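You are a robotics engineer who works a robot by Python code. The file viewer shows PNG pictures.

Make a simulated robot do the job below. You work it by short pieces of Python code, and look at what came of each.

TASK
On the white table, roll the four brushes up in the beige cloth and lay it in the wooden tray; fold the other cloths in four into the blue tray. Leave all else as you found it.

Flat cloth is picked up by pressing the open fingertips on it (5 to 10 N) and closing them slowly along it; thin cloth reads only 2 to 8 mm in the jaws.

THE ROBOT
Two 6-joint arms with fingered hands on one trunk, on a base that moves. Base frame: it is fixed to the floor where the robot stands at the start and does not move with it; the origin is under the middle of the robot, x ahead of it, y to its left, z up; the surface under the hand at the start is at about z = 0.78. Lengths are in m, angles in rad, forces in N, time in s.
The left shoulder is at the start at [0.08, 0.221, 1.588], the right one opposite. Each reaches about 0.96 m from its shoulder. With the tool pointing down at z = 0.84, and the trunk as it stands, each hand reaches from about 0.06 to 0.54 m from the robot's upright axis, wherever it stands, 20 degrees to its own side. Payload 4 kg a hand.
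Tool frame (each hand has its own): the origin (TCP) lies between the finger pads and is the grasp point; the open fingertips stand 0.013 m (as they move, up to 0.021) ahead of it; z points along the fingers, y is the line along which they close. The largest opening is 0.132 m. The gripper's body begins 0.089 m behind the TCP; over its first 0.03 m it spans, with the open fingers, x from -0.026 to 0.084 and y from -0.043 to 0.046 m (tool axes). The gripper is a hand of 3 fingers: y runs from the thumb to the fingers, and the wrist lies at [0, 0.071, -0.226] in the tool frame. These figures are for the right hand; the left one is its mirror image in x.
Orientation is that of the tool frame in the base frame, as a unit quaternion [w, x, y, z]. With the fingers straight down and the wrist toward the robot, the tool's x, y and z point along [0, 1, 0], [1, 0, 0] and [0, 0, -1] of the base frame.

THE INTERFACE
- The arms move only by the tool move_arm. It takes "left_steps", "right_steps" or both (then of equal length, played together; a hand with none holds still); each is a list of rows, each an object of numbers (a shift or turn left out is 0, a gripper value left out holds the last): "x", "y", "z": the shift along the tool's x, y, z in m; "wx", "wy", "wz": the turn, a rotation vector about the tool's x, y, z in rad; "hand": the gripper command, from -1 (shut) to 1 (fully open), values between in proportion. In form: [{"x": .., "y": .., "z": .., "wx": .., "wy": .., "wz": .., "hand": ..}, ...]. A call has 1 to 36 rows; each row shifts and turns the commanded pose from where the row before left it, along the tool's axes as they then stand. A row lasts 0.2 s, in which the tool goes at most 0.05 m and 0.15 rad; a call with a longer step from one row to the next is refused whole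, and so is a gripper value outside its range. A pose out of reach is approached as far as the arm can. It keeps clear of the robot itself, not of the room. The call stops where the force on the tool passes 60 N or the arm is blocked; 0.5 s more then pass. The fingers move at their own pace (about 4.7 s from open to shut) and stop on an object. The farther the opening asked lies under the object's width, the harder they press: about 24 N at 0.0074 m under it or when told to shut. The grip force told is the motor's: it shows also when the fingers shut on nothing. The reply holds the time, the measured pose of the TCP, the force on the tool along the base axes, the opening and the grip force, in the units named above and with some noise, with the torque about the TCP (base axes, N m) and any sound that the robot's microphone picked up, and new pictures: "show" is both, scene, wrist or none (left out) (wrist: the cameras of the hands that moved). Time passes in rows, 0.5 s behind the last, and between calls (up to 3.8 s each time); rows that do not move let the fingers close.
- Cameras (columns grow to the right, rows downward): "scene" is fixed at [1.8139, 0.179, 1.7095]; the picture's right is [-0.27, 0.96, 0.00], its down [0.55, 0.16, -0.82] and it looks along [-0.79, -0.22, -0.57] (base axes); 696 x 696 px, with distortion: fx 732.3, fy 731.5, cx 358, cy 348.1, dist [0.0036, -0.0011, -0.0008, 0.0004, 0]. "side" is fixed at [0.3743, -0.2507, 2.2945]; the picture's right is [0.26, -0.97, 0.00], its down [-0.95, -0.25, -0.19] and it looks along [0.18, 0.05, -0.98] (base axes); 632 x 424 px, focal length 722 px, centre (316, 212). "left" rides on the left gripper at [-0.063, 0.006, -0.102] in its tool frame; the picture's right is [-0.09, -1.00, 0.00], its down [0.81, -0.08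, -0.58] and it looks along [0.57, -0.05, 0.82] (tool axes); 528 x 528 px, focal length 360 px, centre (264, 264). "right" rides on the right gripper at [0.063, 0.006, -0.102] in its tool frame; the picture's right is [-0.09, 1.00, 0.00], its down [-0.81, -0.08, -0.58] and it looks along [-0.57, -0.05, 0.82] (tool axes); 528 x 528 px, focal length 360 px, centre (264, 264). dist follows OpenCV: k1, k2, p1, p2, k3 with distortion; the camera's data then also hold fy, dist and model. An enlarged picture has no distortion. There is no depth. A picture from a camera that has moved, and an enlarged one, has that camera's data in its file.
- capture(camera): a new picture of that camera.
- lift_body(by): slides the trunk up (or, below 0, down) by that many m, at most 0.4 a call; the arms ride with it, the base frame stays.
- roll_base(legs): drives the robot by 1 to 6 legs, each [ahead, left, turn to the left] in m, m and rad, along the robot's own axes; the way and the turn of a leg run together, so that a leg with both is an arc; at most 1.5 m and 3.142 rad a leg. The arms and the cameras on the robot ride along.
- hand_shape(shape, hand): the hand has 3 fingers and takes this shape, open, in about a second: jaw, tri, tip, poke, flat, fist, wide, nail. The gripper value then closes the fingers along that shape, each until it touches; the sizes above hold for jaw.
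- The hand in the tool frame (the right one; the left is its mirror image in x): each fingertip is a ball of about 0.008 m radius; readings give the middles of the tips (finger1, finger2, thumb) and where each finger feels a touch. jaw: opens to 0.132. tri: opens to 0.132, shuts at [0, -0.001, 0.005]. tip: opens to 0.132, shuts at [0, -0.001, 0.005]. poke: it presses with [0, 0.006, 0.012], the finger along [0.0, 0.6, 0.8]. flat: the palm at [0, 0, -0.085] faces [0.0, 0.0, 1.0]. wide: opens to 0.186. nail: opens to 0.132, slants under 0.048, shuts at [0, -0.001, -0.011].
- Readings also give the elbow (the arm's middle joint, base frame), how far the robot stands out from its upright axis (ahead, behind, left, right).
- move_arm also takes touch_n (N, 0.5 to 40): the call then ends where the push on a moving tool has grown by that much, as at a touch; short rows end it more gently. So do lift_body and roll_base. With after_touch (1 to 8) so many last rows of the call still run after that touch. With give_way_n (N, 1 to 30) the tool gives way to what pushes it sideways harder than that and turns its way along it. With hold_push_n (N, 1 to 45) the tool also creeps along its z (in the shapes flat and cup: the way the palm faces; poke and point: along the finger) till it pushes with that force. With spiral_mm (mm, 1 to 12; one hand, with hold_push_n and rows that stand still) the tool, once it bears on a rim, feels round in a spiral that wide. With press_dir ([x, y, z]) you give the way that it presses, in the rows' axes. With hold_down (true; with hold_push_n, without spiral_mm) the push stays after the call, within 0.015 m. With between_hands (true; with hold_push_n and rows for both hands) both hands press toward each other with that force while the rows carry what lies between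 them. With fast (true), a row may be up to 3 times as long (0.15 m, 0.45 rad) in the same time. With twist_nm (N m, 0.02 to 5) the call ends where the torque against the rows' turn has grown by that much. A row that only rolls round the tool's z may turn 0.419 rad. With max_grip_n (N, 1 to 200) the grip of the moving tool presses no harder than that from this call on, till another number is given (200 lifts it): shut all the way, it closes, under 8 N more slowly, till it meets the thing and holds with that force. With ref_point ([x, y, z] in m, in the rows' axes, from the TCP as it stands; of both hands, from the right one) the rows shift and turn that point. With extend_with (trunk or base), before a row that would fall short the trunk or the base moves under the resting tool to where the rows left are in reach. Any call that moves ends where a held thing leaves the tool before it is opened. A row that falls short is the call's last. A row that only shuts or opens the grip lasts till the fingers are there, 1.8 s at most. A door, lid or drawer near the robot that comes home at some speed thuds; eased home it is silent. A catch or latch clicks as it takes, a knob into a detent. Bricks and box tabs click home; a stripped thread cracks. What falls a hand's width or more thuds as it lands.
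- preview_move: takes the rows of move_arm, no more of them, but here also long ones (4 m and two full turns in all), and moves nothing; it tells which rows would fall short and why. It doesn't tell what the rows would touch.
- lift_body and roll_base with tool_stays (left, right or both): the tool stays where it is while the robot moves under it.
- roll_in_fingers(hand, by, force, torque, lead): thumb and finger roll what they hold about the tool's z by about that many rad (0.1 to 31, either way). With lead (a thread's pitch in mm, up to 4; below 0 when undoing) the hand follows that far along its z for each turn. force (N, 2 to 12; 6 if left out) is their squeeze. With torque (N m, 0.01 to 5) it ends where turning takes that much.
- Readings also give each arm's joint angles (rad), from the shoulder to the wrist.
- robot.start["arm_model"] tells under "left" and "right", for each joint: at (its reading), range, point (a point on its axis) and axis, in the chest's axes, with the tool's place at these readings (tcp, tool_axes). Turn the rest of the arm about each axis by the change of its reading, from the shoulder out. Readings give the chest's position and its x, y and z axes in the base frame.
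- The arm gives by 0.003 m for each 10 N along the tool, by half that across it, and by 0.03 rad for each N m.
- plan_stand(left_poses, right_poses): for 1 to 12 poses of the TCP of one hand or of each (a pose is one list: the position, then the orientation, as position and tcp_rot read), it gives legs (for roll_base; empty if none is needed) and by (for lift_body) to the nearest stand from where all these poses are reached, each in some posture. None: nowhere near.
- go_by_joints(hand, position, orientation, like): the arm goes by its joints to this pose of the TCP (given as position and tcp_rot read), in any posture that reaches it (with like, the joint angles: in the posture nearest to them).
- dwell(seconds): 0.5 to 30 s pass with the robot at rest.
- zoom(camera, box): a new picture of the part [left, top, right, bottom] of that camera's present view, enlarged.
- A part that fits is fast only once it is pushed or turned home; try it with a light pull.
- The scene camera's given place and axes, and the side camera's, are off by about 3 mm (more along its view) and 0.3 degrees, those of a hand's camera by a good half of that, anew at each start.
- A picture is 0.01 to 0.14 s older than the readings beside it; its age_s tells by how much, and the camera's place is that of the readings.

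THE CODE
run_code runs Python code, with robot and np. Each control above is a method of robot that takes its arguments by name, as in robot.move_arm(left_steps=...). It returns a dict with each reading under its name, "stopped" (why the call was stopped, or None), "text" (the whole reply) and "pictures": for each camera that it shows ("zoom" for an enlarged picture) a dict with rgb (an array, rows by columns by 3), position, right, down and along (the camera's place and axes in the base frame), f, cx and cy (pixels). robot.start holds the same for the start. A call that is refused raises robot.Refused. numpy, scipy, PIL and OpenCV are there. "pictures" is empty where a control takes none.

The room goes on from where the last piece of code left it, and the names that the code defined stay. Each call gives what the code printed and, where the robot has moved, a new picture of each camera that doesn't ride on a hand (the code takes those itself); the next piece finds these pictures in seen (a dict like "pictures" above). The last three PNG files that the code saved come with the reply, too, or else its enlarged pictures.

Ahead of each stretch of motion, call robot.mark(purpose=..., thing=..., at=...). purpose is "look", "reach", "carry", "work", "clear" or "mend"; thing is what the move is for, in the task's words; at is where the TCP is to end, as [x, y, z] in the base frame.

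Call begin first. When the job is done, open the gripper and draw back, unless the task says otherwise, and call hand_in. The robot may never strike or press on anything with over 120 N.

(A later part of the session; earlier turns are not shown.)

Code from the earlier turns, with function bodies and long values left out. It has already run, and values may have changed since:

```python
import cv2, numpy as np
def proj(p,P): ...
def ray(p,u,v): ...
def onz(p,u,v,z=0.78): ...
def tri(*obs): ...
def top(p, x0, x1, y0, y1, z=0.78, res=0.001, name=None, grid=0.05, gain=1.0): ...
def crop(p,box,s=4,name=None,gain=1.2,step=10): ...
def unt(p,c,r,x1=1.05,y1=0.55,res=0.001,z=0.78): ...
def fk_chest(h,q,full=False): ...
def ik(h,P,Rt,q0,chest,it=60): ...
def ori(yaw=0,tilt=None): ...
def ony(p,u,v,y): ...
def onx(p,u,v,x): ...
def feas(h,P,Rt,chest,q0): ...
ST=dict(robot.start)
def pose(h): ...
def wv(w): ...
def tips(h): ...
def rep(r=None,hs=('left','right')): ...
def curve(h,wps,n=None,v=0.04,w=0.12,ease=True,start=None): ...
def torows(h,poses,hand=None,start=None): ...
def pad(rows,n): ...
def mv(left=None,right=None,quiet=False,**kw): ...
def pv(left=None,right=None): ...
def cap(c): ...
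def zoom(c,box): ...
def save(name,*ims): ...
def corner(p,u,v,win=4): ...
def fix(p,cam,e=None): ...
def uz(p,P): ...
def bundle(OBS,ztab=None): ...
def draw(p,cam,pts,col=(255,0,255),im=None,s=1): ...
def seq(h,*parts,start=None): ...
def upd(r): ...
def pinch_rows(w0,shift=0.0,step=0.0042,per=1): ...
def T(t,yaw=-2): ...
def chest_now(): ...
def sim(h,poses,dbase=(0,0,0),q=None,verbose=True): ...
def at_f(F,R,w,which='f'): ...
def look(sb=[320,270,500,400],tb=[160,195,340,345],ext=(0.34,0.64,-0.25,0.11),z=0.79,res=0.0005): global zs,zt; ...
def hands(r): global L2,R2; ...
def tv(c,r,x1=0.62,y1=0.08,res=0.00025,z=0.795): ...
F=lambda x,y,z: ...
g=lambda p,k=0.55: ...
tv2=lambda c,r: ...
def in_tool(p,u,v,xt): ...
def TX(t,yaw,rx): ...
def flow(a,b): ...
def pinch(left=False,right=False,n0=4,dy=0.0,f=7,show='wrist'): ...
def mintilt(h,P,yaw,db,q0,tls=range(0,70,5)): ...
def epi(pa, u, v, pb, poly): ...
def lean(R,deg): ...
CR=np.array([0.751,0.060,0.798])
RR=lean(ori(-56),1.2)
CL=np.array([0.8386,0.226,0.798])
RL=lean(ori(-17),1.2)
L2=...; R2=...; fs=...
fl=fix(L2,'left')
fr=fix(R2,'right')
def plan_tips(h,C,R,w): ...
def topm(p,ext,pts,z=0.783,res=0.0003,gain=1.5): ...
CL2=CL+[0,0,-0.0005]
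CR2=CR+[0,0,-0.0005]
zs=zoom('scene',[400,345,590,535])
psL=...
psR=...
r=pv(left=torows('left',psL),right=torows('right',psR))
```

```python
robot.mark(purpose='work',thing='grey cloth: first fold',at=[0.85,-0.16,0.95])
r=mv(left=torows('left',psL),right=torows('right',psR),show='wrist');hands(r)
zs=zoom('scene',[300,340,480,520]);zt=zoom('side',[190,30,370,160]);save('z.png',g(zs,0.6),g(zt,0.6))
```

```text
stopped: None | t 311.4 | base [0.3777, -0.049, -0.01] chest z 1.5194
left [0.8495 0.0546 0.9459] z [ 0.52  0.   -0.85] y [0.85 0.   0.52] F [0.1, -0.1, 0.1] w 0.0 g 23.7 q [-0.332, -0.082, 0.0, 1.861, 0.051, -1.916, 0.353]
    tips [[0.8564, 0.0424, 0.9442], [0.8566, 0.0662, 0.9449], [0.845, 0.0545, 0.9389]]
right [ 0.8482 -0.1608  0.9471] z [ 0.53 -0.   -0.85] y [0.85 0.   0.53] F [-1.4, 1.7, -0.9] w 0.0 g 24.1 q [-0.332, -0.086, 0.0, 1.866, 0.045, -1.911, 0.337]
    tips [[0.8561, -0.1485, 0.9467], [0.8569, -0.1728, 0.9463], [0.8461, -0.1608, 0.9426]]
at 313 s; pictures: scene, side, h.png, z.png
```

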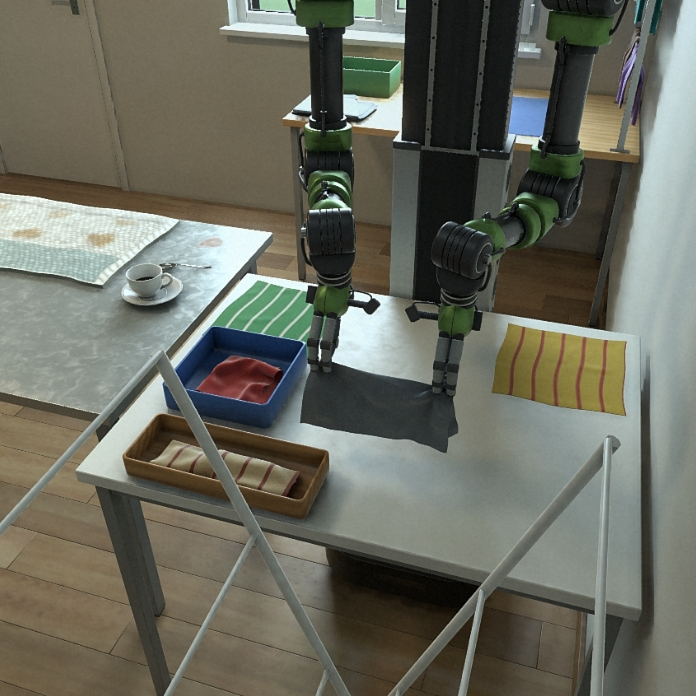

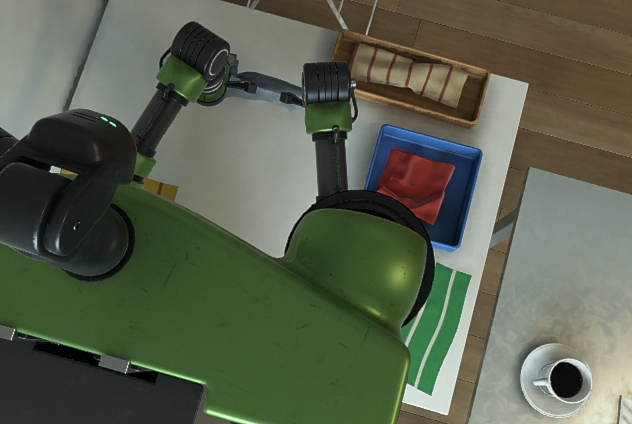

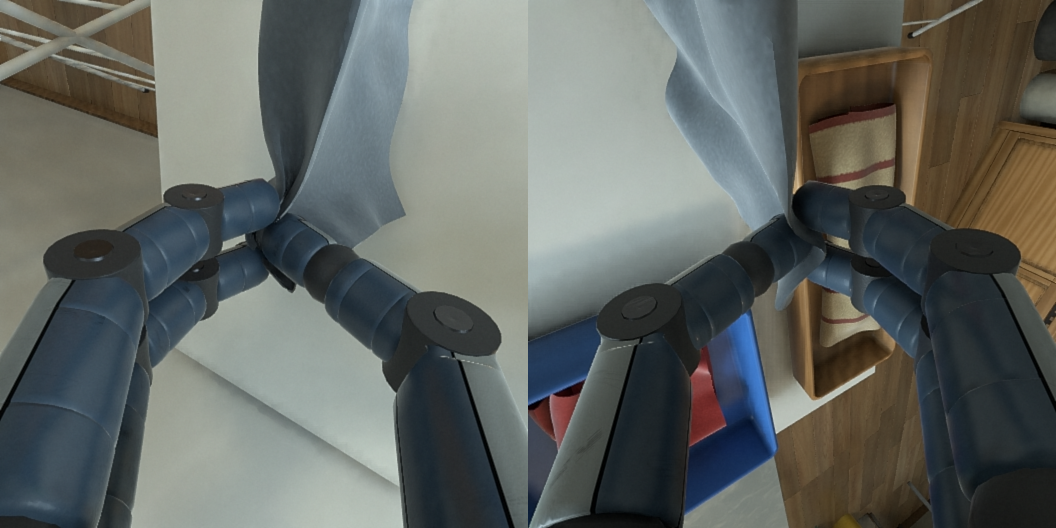

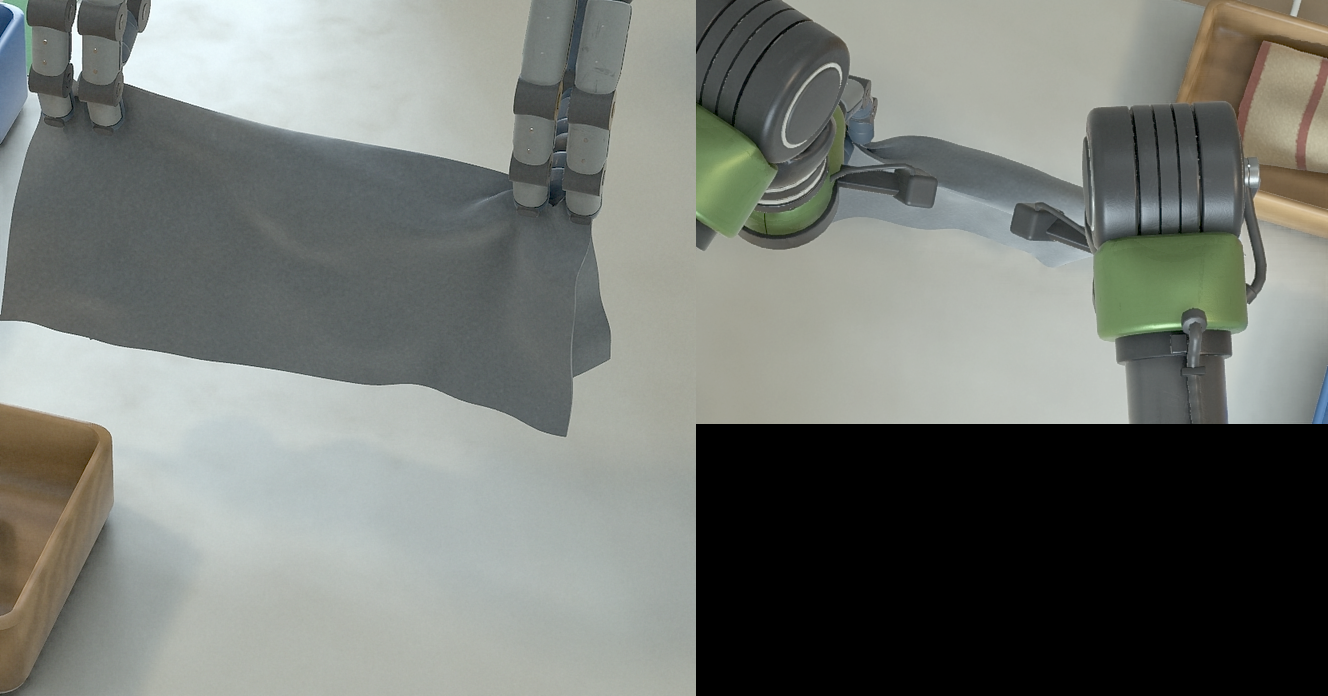

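```python
def laypath(h,y0,y1,x0,xe,tl=(31,29,26,22),ztop=0.912):
    return curve(h,[((x0-0.015,y0,ztop),T(tl[0],0)),((x0-0.07,(y0+y1)/2,ztop-0.017),T(tl[1],0)),((xe+0.035,y1,0.836),T(tl[2],0)),((xe,y1,0.806),T(tl[3],0))],n=16)
psL=laypath('left',0.055,0.053,0.85,0.672);psR=laypath('right',-0.163,-0.169,0.85,0.672)
sim('left',psL);sim('right',psR)
r=pv(left=torows('left',psL),right=torows('right',psR))
if 'fall short' not in r['text']:
    robot.mark(purpose='work',thing='grey cloth: first fold',at=[0.672,-0.169,0.806])
    r=mv(left=torows('left',psL),right=torows('right',psR),show='wrist');hands(r)
    zs=zoom('scene',[305,320,485,500]);zt=zoom('side',[190,70,370,200]);save('z.png',g(zs,0.6),g(zt,0.6))
```

```text
left elbow y max 0.221 min 0.168, z min 1.14 | wrist y max 0.055 z min 1.04 | err max 0.0002 at 1 | dq max 0.04 | q end [-0.54 -0.36  0.    1.71  0.16 -1.61  0.53]
right elbow y max -0.269 min -0.318, z min 1.14 | wrist y max -0.161 z min 1.04 | err max 0.0002 at 1 | dq max 0.04 | q end [-0.48 -0.37  0.    1.71  0.14 -1.62  0.46]
every row is in reach
left fingertips at the last pose, as now bent (base frame): [[0.679, 0.04, 0.803], [0.679, 0.064, 0.803], [0.667, 0.052, 0.8]]
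right fingertips at the last pose, as now bent (base frame): [[0.68, -0.156, 0.804], [0.681, -0.18, 0.803], [0.67, -0.168, 0.801]]
stopped: None | t 316.2 | base [0.3777, -0.049, -0.01] chest z 1.5195
left [0.6723 0.0514 0.8063] z [ 0.38 -0.   -0.92] y [0.92 0.01 0.38] F [0.0, -4.0, 1.0] w 0.0 g 24.0 q [-0.548, -0.37, 0.0, 1.714, 0.164, -1.6, 0.546]
    tips [[0.6797, 0.0402, 0.8025], [0.6791, 0.063, 0.8041], [0.6668, 0.0512, 0.8001]]
right [ 0.6729 -0.1687  0.8054] z [ 0.38 -0.01 -0.92] y [0.92 0.   0.38] F [-1.2, 4.6, -0.5] w 0.0 g 24.4 q [-0.496, -0.379, 0.0, 1.716, 0.138, -1.613, 0.476]
    tips [[0.6811, -0.1572, 0.8045], [0.6813, -0.1807, 0.8032], [0.67, -0.1687, 0.8013]]
at 316 s; pictures: scene, side, h.png, z.png
```

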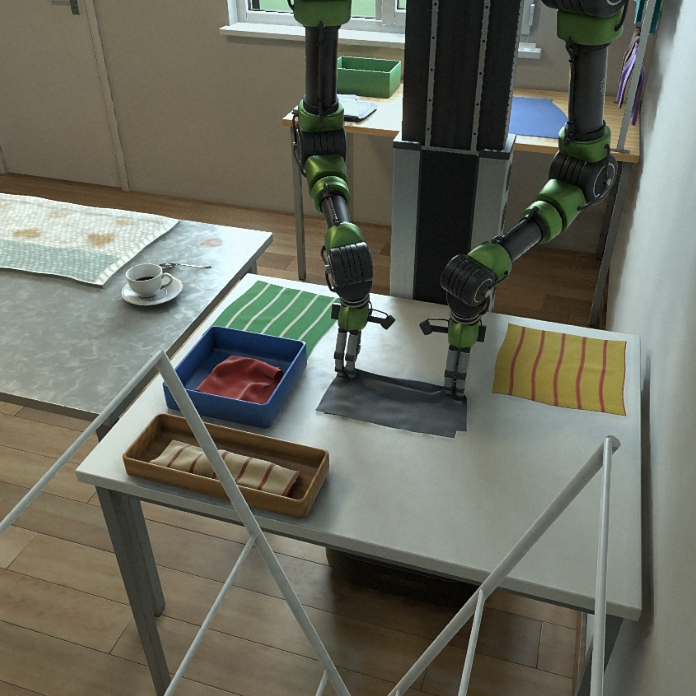

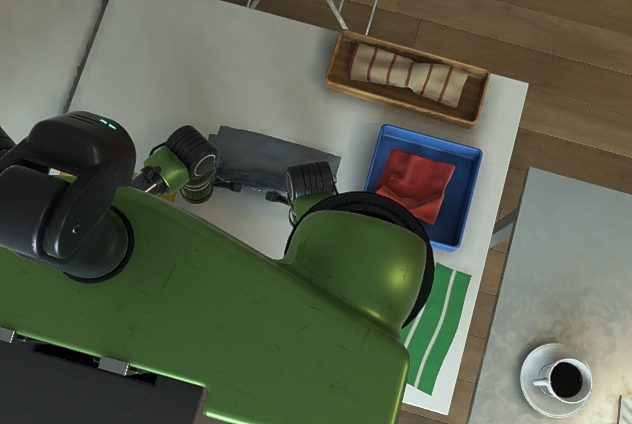

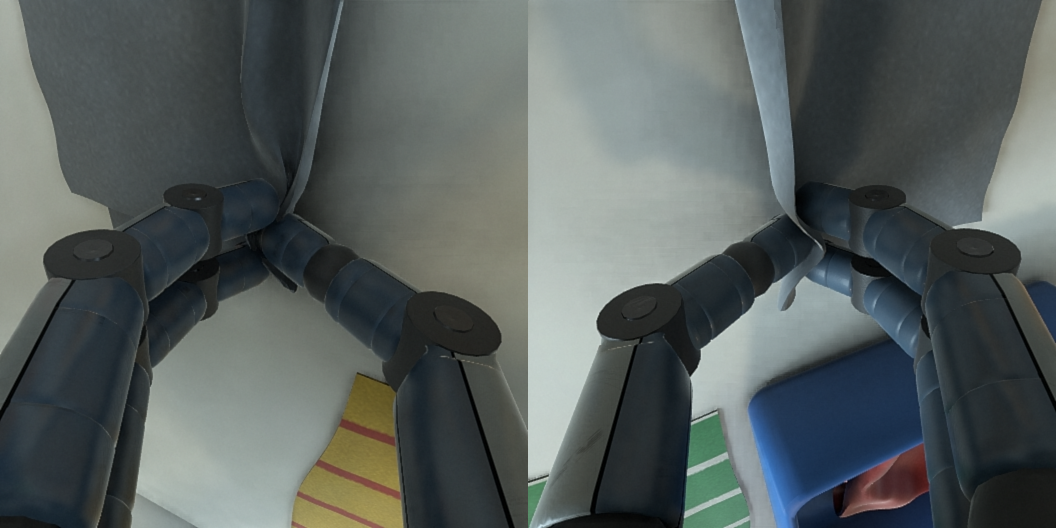

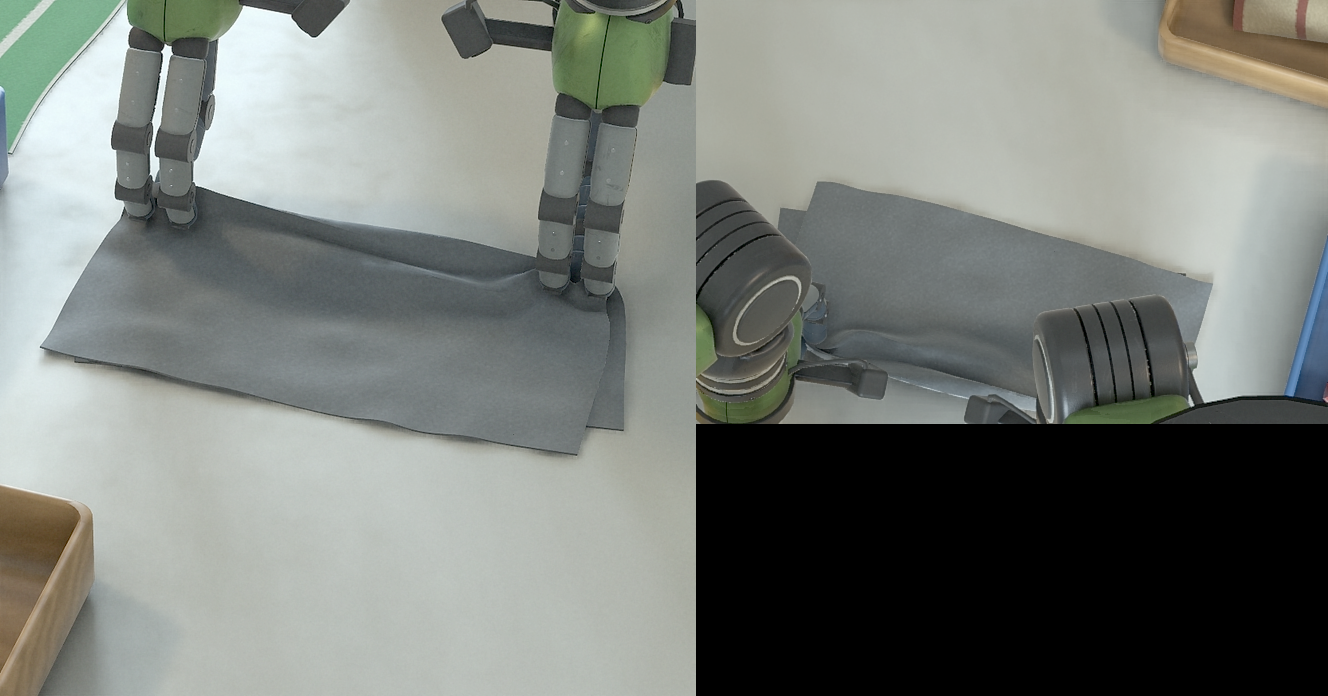

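```python
rL=seq('left',([((0.675,0.0514,0.812),T(21,0))],3,wv(0.04),dict(ease=False)),([((0.68,0.06,0.845),T(21,0)),((0.69,0.17,0.865),T(20,0))],17,None))
rR=seq('right',([((0.675,-0.168,0.812),T(21,0))],3,wv(0.04),dict(ease=False)),([((0.68,-0.165,0.845),ori(-8,[0,-18,0])),((0.722,-0.059,0.855),ori(-90))],17,None))
r=pv(left=rL,right=rR)
if 'fall short' not in r['text']:
    robot.mark(purpose='reach',thing='grey cloth, middle',at=[0.722,-0.059,0.855])
    r=mv(left=rL,right=rR,show='wrist');hands(r)
    zs=zoom('scene',[305,320,485,500]);zt=zoom('side',[190,70,370,200]);save('z.png',g(zs,0.6),g(zt,0.6))
    fs=fix(zs,'scene');fr=fix(R2,'right')
    save('a.png',top(fs,0.62,0.84,-0.24,0.12,z=0.784,res=0.0005,gain=1.5,grid=0.02),top(fr,0.62,0.84,-0.24,0.12,z=0.785,res=0.0005,gain=1.6,grid=0.02))
```

```text
every row is in reach
left fingertips at the last pose, as now bent (base frame): [[0.698, 0.159, 0.861], [0.697, 0.183, 0.862], [0.686, 0.171, 0.858]]
right fingertips at the last pose, as now bent (base frame): [[0.734, -0.066, 0.851], [0.71, -0.066, 0.85], [0.722, -0.055, 0.852]]
stopped: None | t 320.7 | base [0.3777, -0.049, -0.01] chest z 1.5194
left [0.6908 0.1713 0.8647] z [ 0.34 -0.   -0.94] y [ 0.94 -0.    0.34] F [0.2, 0.6, -0.5] w 0.0414 g 0.0 q [0.009, -0.424, 0.0, 1.927, -0.002, -1.852, -0.003]
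    tips [[0.719, 0.1591, 0.8703], [0.7183, 0.1831, 0.869], [0.6639, 0.1708, 0.8505]]
right [ 0.7217 -0.0593  0.8559] z [-0.    0.01 -1.  ] y [ 0.   -1.   -0.01] F [-0.9, -0.6, -0.1] w 0.0396 g 0.0 q [-0.489, -0.206, 0.0, 1.702, 0.667, -1.21, 1.897]
    tips [[0.734, -0.0873, 0.8511], [0.71, -0.0874, 0.8509], [0.7217, -0.0303, 0.8517]]
at 321 s; pictures: scene, side, h.png, z.png, a.png
```

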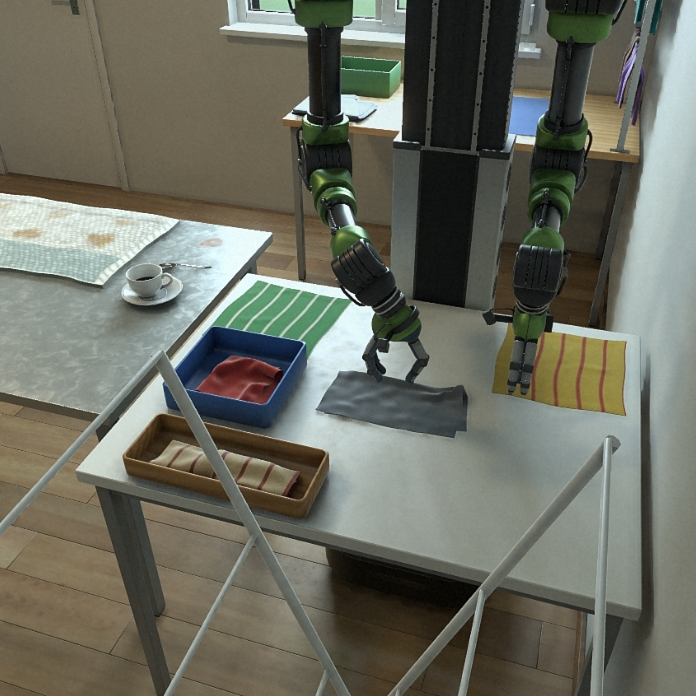

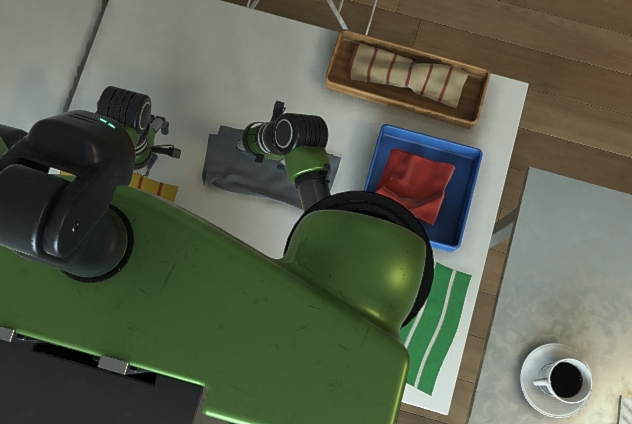

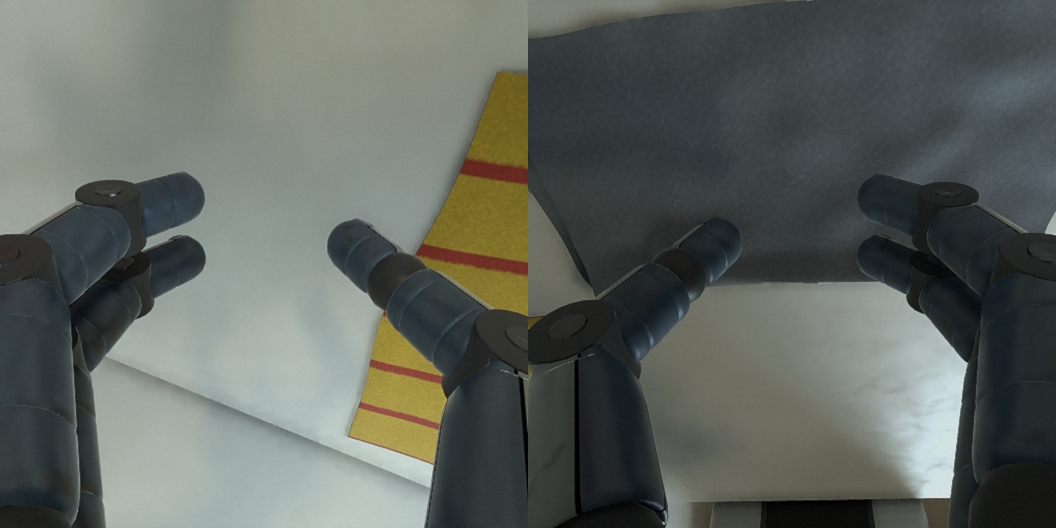

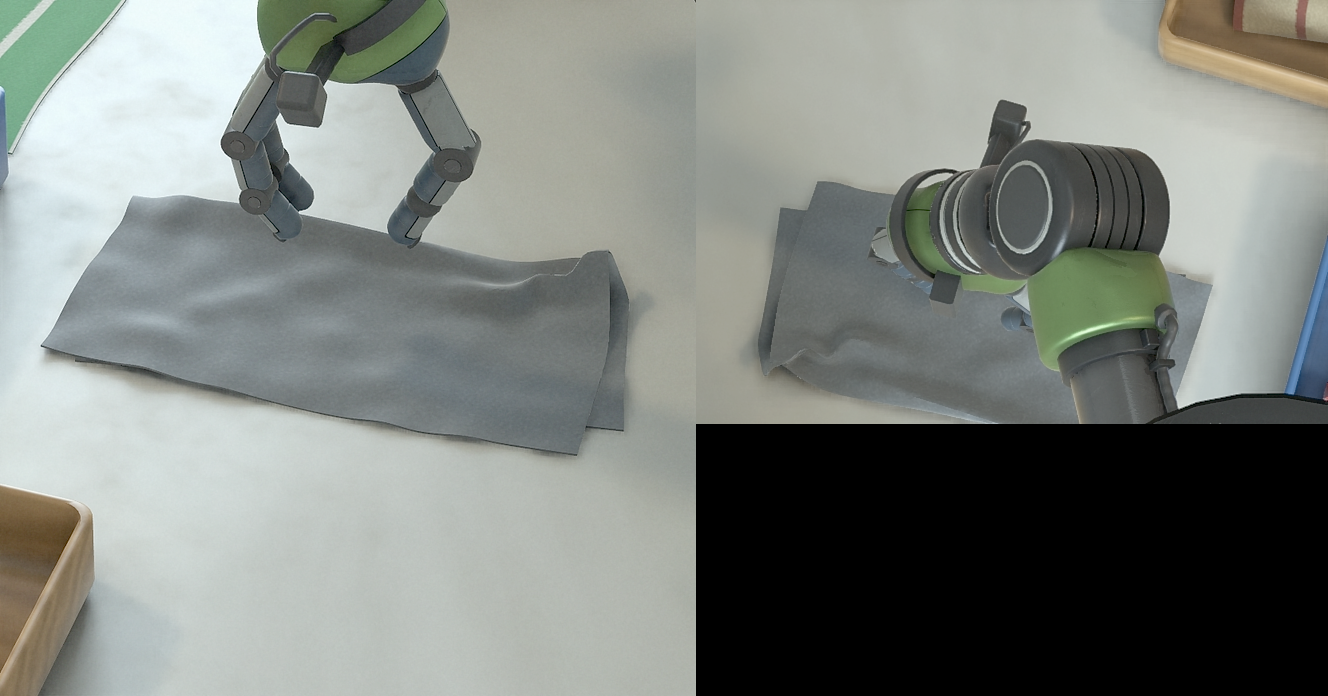

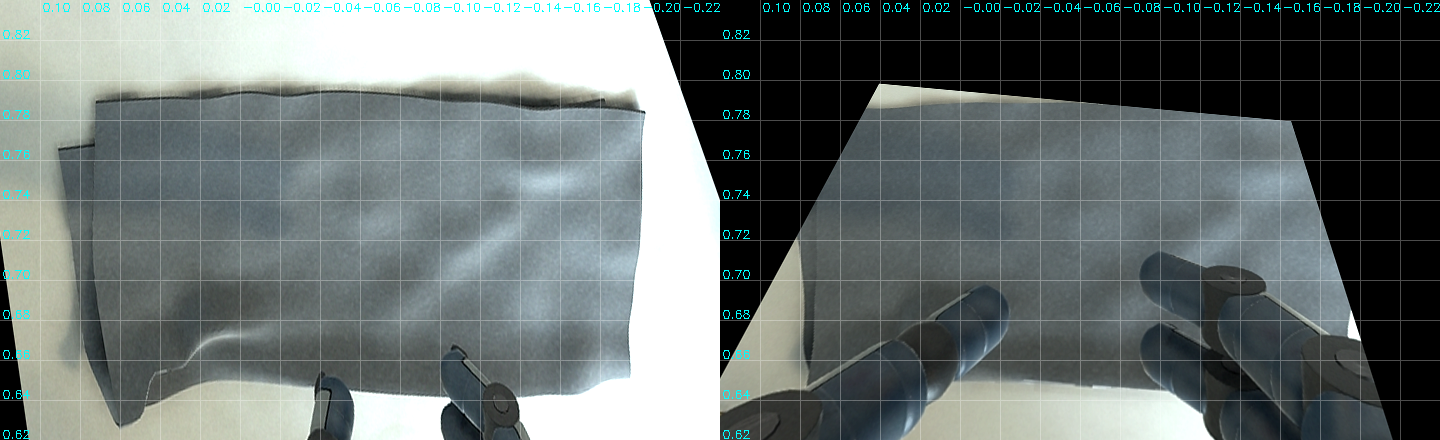

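```python
R=lean(ori(-90),1.0)
C=np.array([0.719,-0.057,0.7995])
robot.mark(purpose='reach',thing='grey cloth, middle',at=C.tolist())
r=mv(right=seq('right',([(C,R)],5,wv(0.044))))
r=pinch(right=True,n0=4,f=9);Ra=r['pictures']['right']
za=zoom('scene',[315,330,475,490])
save('h.png',g(Ra,0.6),g(za,0.65))
if ST['right_grip_width']>0.0015:
    robot.mark(purpose='work',thing='grey cloth: second fold',at=[0.73,-0.07,0.94])
    r=mv(right=seq('right',([((0.719,-0.057,0.86),R),((0.73,-0.07,0.94),ori(-90))],9,None)),show='wrist')
    R2=r['pictures']['right']
    z1=zoom('scene',[315,310,475,470]);save('z.png',g(R2,0.65),g(z1,0.65))
```

```text
stopped: None | t 322.1 | base [0.3777, -0.049, -0.01] chest z 1.5194
right [ 0.7193 -0.0578  0.799 ] z [ 0.    0.02 -1.  ] y [-0.   -1.   -0.02] F [-0.6, -0.4, 0.4] w 0.0433 g 0.1 q [-0.494, -0.173, 0.0, 1.497, 0.723, -1.066, 1.782]
    tips [[0.7314, -0.0879, 0.7938], [0.7077, -0.0882, 0.7931], [0.719, -0.0259, 0.7957]]
stopped: None | t 327.0 | base [0.3776, -0.049, -0.01] chest z 1.5195
right [ 0.7198 -0.0569  0.7947] z [ 0.    0.02 -1.  ] y [-0.   -1.   -0.02] F [-2.0, -1.5, 8.3] w 0.0015 g 24.4 q [-0.496, -0.166, 0.0, 1.477, 0.728, -1.054, 1.773]
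    tips [[0.7324, -0.0632, 0.7905], [0.7079, -0.0616, 0.7896], [0.7203, -0.0495, 0.7926]]
at 327 s; pictures: scene, side, h.png
```

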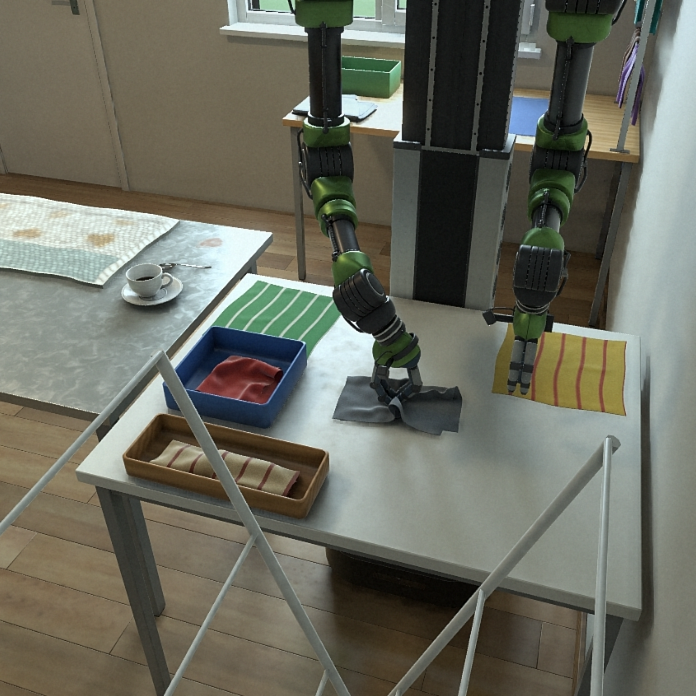

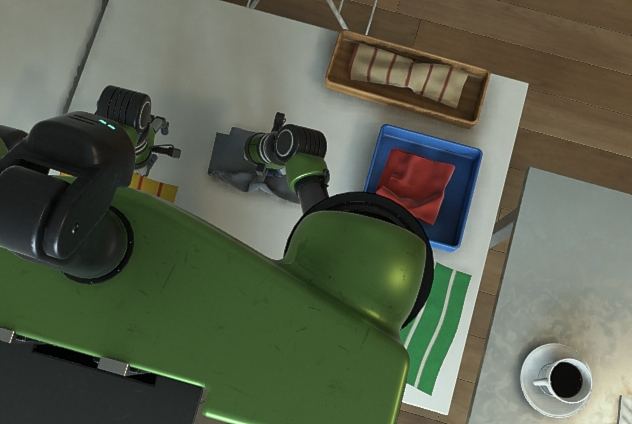

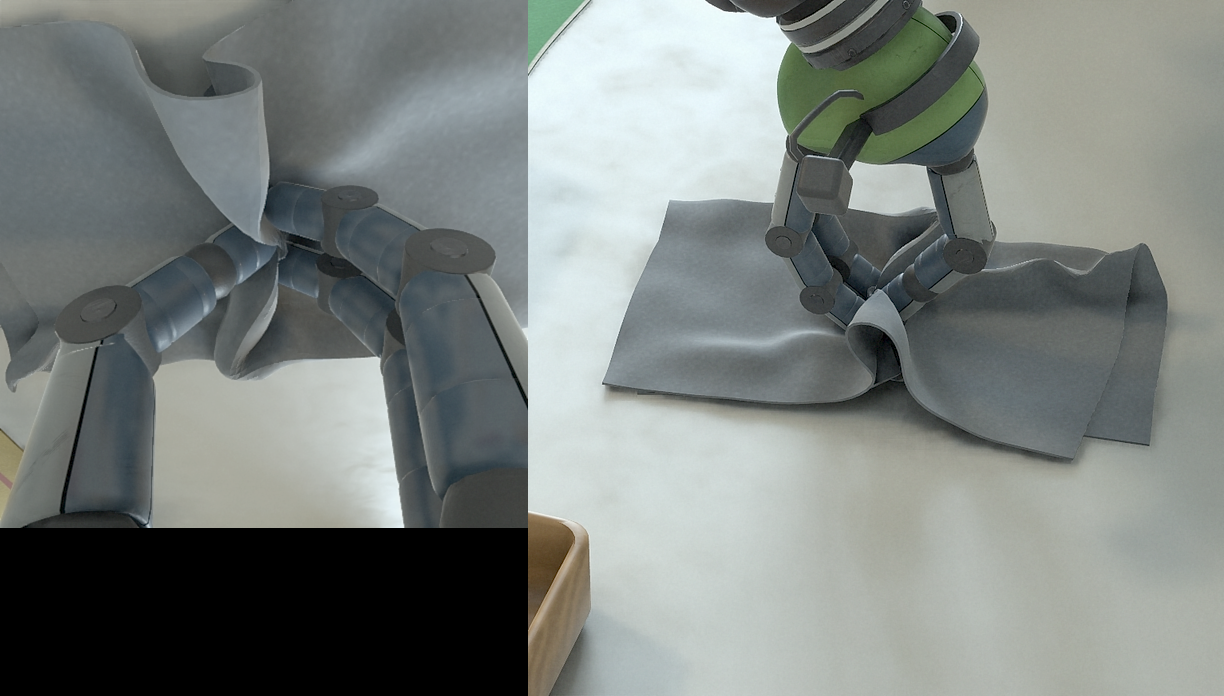

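```python
robot.mark(purpose='work',thing='grey cloth: second fold',at=[0.73,-0.07,0.94])
r=mv(right=seq('right',([((0.72,-0.057,0.842),R)],4,None)),show='wrist')
R2=r['pictures']['right']
z1=zoom('scene',[335,340,455,460]);save('z.png',g(R2,0.65),g(z1,0.6))
```

```text
stopped: None | t 328.4 | base [0.3777, -0.049, -0.01] chest z 1.5194
right [ 0.7194 -0.0579  0.8384] z [ 0.    0.02 -1.  ] y [-0.   -1.   -0.02] F [-0.9, -0.4, 0.1] w 0.0011 g 24.3 q [-0.494, -0.202, 0.0, 1.646, 0.684, -1.157, 1.866]
    tips [[0.7308, -0.0635, 0.8356], [0.7075, -0.0626, 0.8333], [0.7199, -0.0505, 0.8363]]
at 329 s; pictures: scene, side, z.png
```

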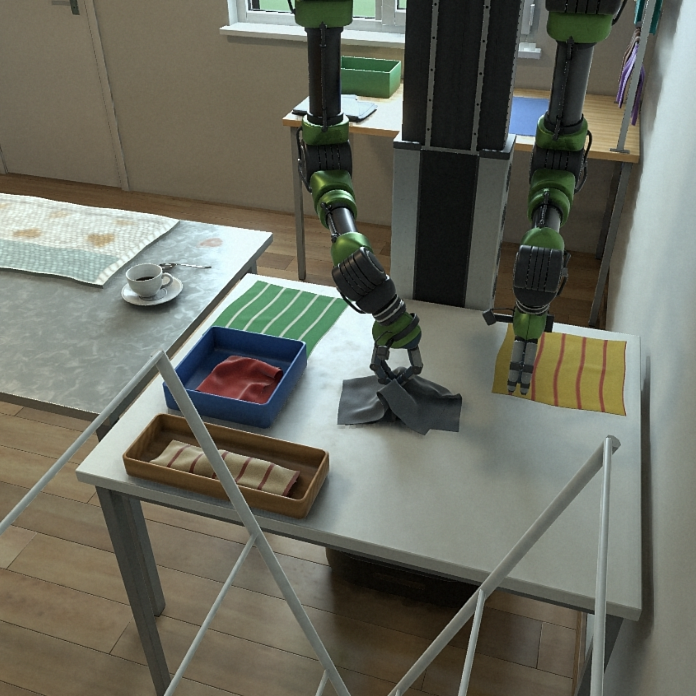

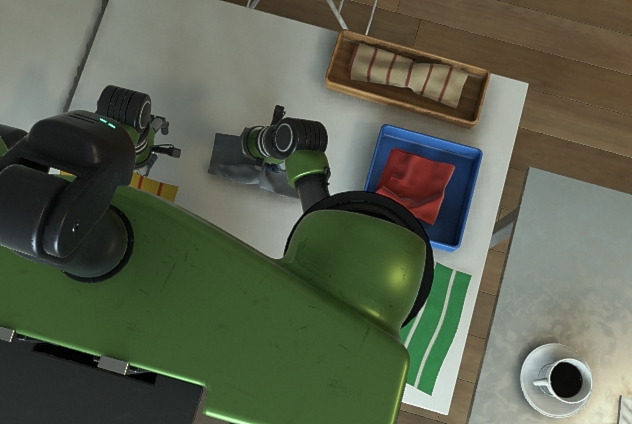

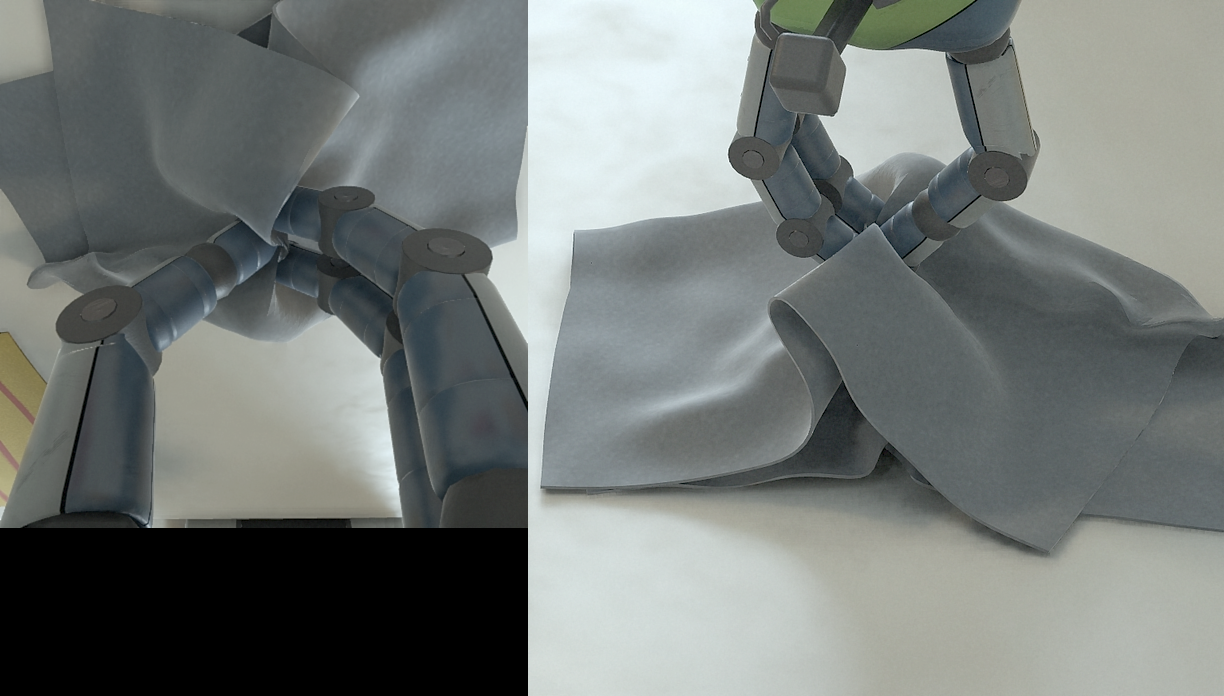

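```python
R=ori(-90)
robot.mark(purpose='mend',thing='grey cloth: pinch both layers',at=[0.72,-0.056,0.797])
r=mv(right=seq('right',([((0.721,-0.056,0.7985),R)],4,None)))
rows=[dict(x=0.0)]*2+[dict(x=0.0,hand=wv(0.066))]*7+[dict(x=0.0)]*2
r=mv(right=rows,hold_push_n=5,show='wrist');print(r.get('right_touch'))
R2=r['pictures']['right']
z1=zoom('scene',[315,330,475,490]);save('z.png',g(R2,0.65),g(z1,0.6))
```

```text
stopped: None | t 330.0 | base [0.3777, -0.049, -0.01] chest z 1.5194
right [ 0.7209 -0.0555  0.7986] z [ 0.  0. -1.] y [ 0.01 -1.   -0.  ] F [-0.9, -0.5, 0.6] w 0.0011 g 23.7 q [-0.51, -0.162, 0.0, 1.491, 0.702, -1.066, 1.798]
    tips [[0.7323, -0.061, 0.7959], [0.709, -0.0604, 0.7935], [0.7214, -0.0481, 0.7964]]
stopped: None | t 333.2 | base [0.3777, -0.049, -0.01] chest z 1.5195
right [ 0.721  -0.0553  0.7955] z [ 0.   -0.01 -1.  ] y [ 0.   -1.    0.01] F [-0.8, -0.2, 6.6] w 0.0662 g 0.1 q [-0.513, -0.157, 0.0, 1.477, 0.696, -1.058, 1.799]
    tips [[0.7337, -0.0957, 0.7906], [0.7094, -0.0971, 0.7908], [0.7209, -0.0129, 0.7916]]
None
at 333 s; pictures: scene, side, z.png
```

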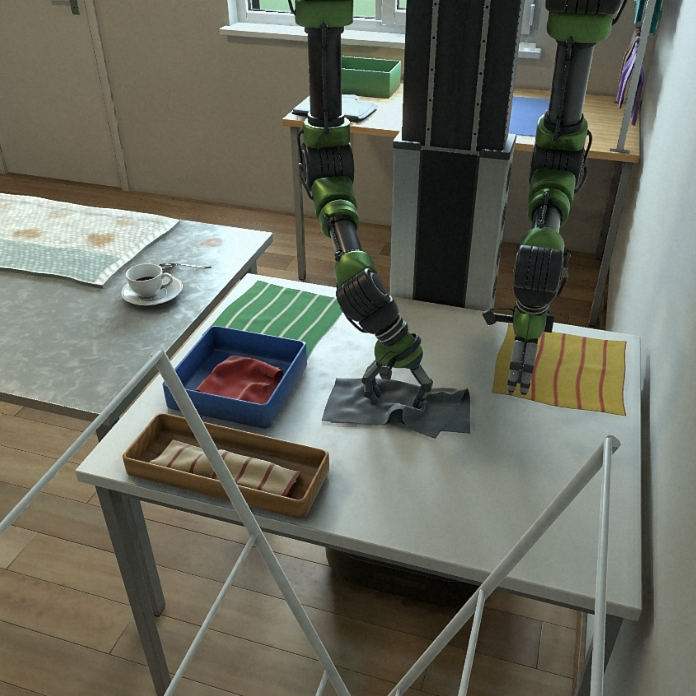

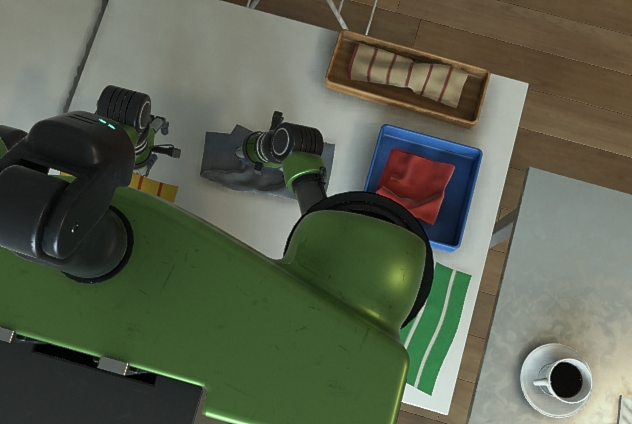

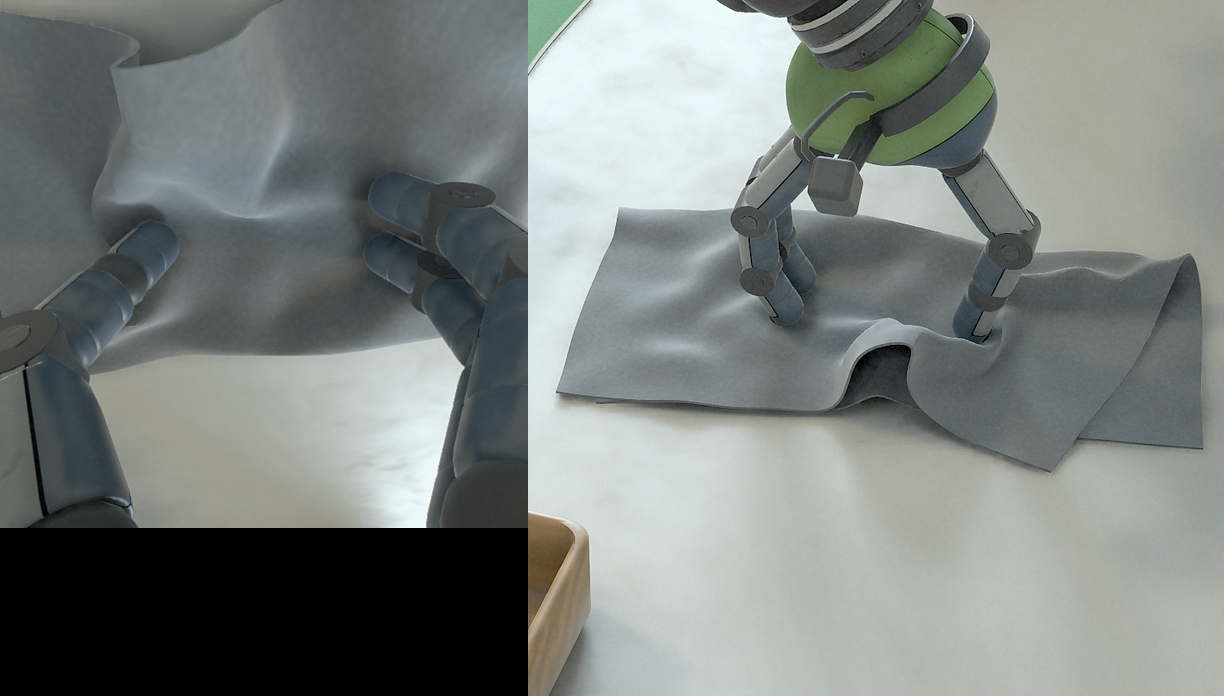

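```python
rows=[dict(x=0.0)]*2+[dict(x=0.0,hand=-1.0)]*10+[dict(x=0.0)]*2
r=mv(right=rows,hold_push_n=9,max_grip_n=200,show='wrist')
R2=r['pictures']['right']
z1=zoom('scene',[315,330,475,490]);save('z.png',g(R2,0.65),g(z1,0.6))
```

```text
stopped: None | t 339.8 | base [0.3776, -0.049, -0.01] chest z 1.5194
right [ 0.7217 -0.0553  0.7951] z [ 0. -0. -1.] y [ 0.01 -1.    0.  ] F [-0.7, 1.2, 8.1] w 0.0011 g 23.9 q [-0.508, -0.154, 0.0, 1.471, 0.702, -1.063, 1.794]
    tips [[0.7338, -0.0652, 0.7906], [0.7095, -0.0654, 0.7902], [0.7215, -0.0485, 0.7907]]
at 340 s; pictures: scene, side, z.png
```

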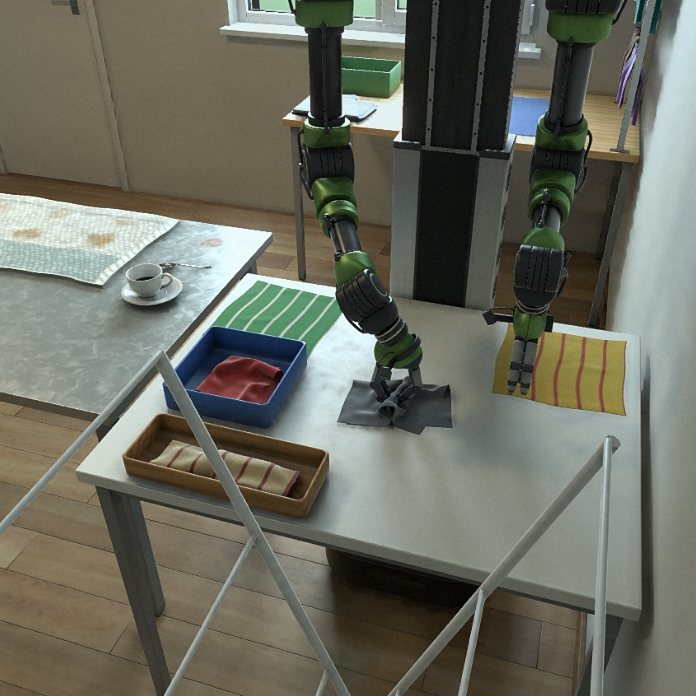

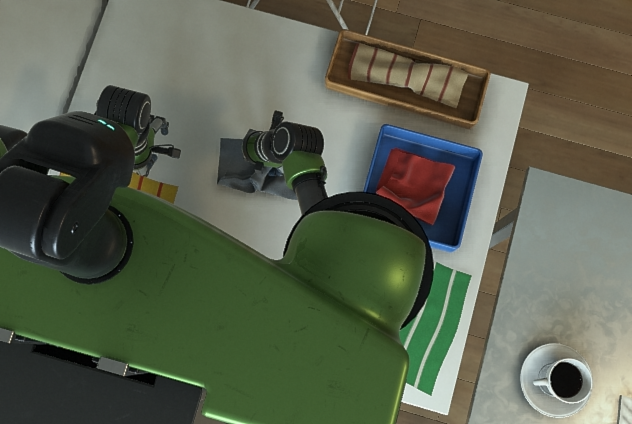

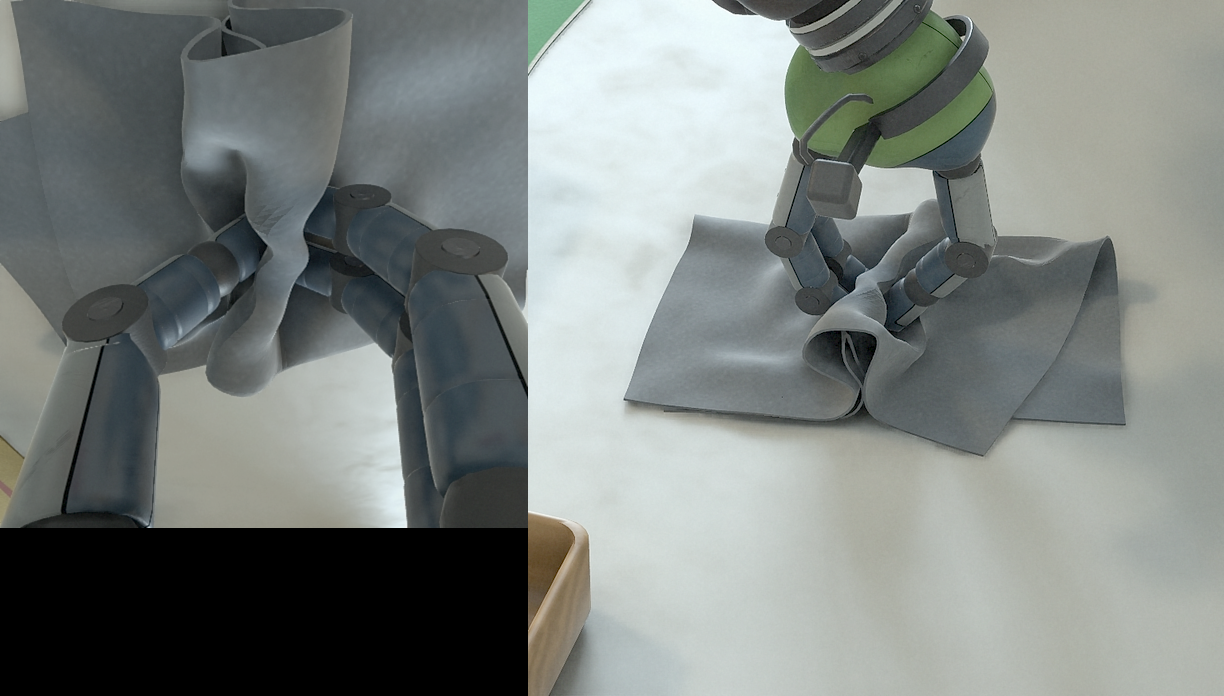

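```python
robot.mark(purpose='work',thing='grey cloth: second fold',at=[0.73,-0.07,0.925])
r=mv(right=seq('right',([((0.722,-0.056,0.85),R),((0.73,-0.07,0.925),ori(-90))],9,None)),show='wrist')
R2=r['pictures']['right']
z1=zoom('scene',[325,315,465,455]);save('z.png',g(R2,0.65),g(z1,0.6))
```

```text
stopped: None | t 342.5 | base [0.3777, -0.049, -0.01] chest z 1.5194
right [ 0.7294 -0.0707  0.9209] z [-0. -0. -1.] y [-0. -1.  0.] F [-1.1, 0.1, -0.3] w 0.0007 g 24.4 q [-0.454, -0.213, 0.0, 1.901, 0.628, -1.386, 1.998]
    tips [[0.7419, -0.0809, 0.9162], [0.717, -0.0801, 0.9161], [0.7298, -0.0644, 0.9174]]
at 343 s; pictures: scene, side, z.png
```

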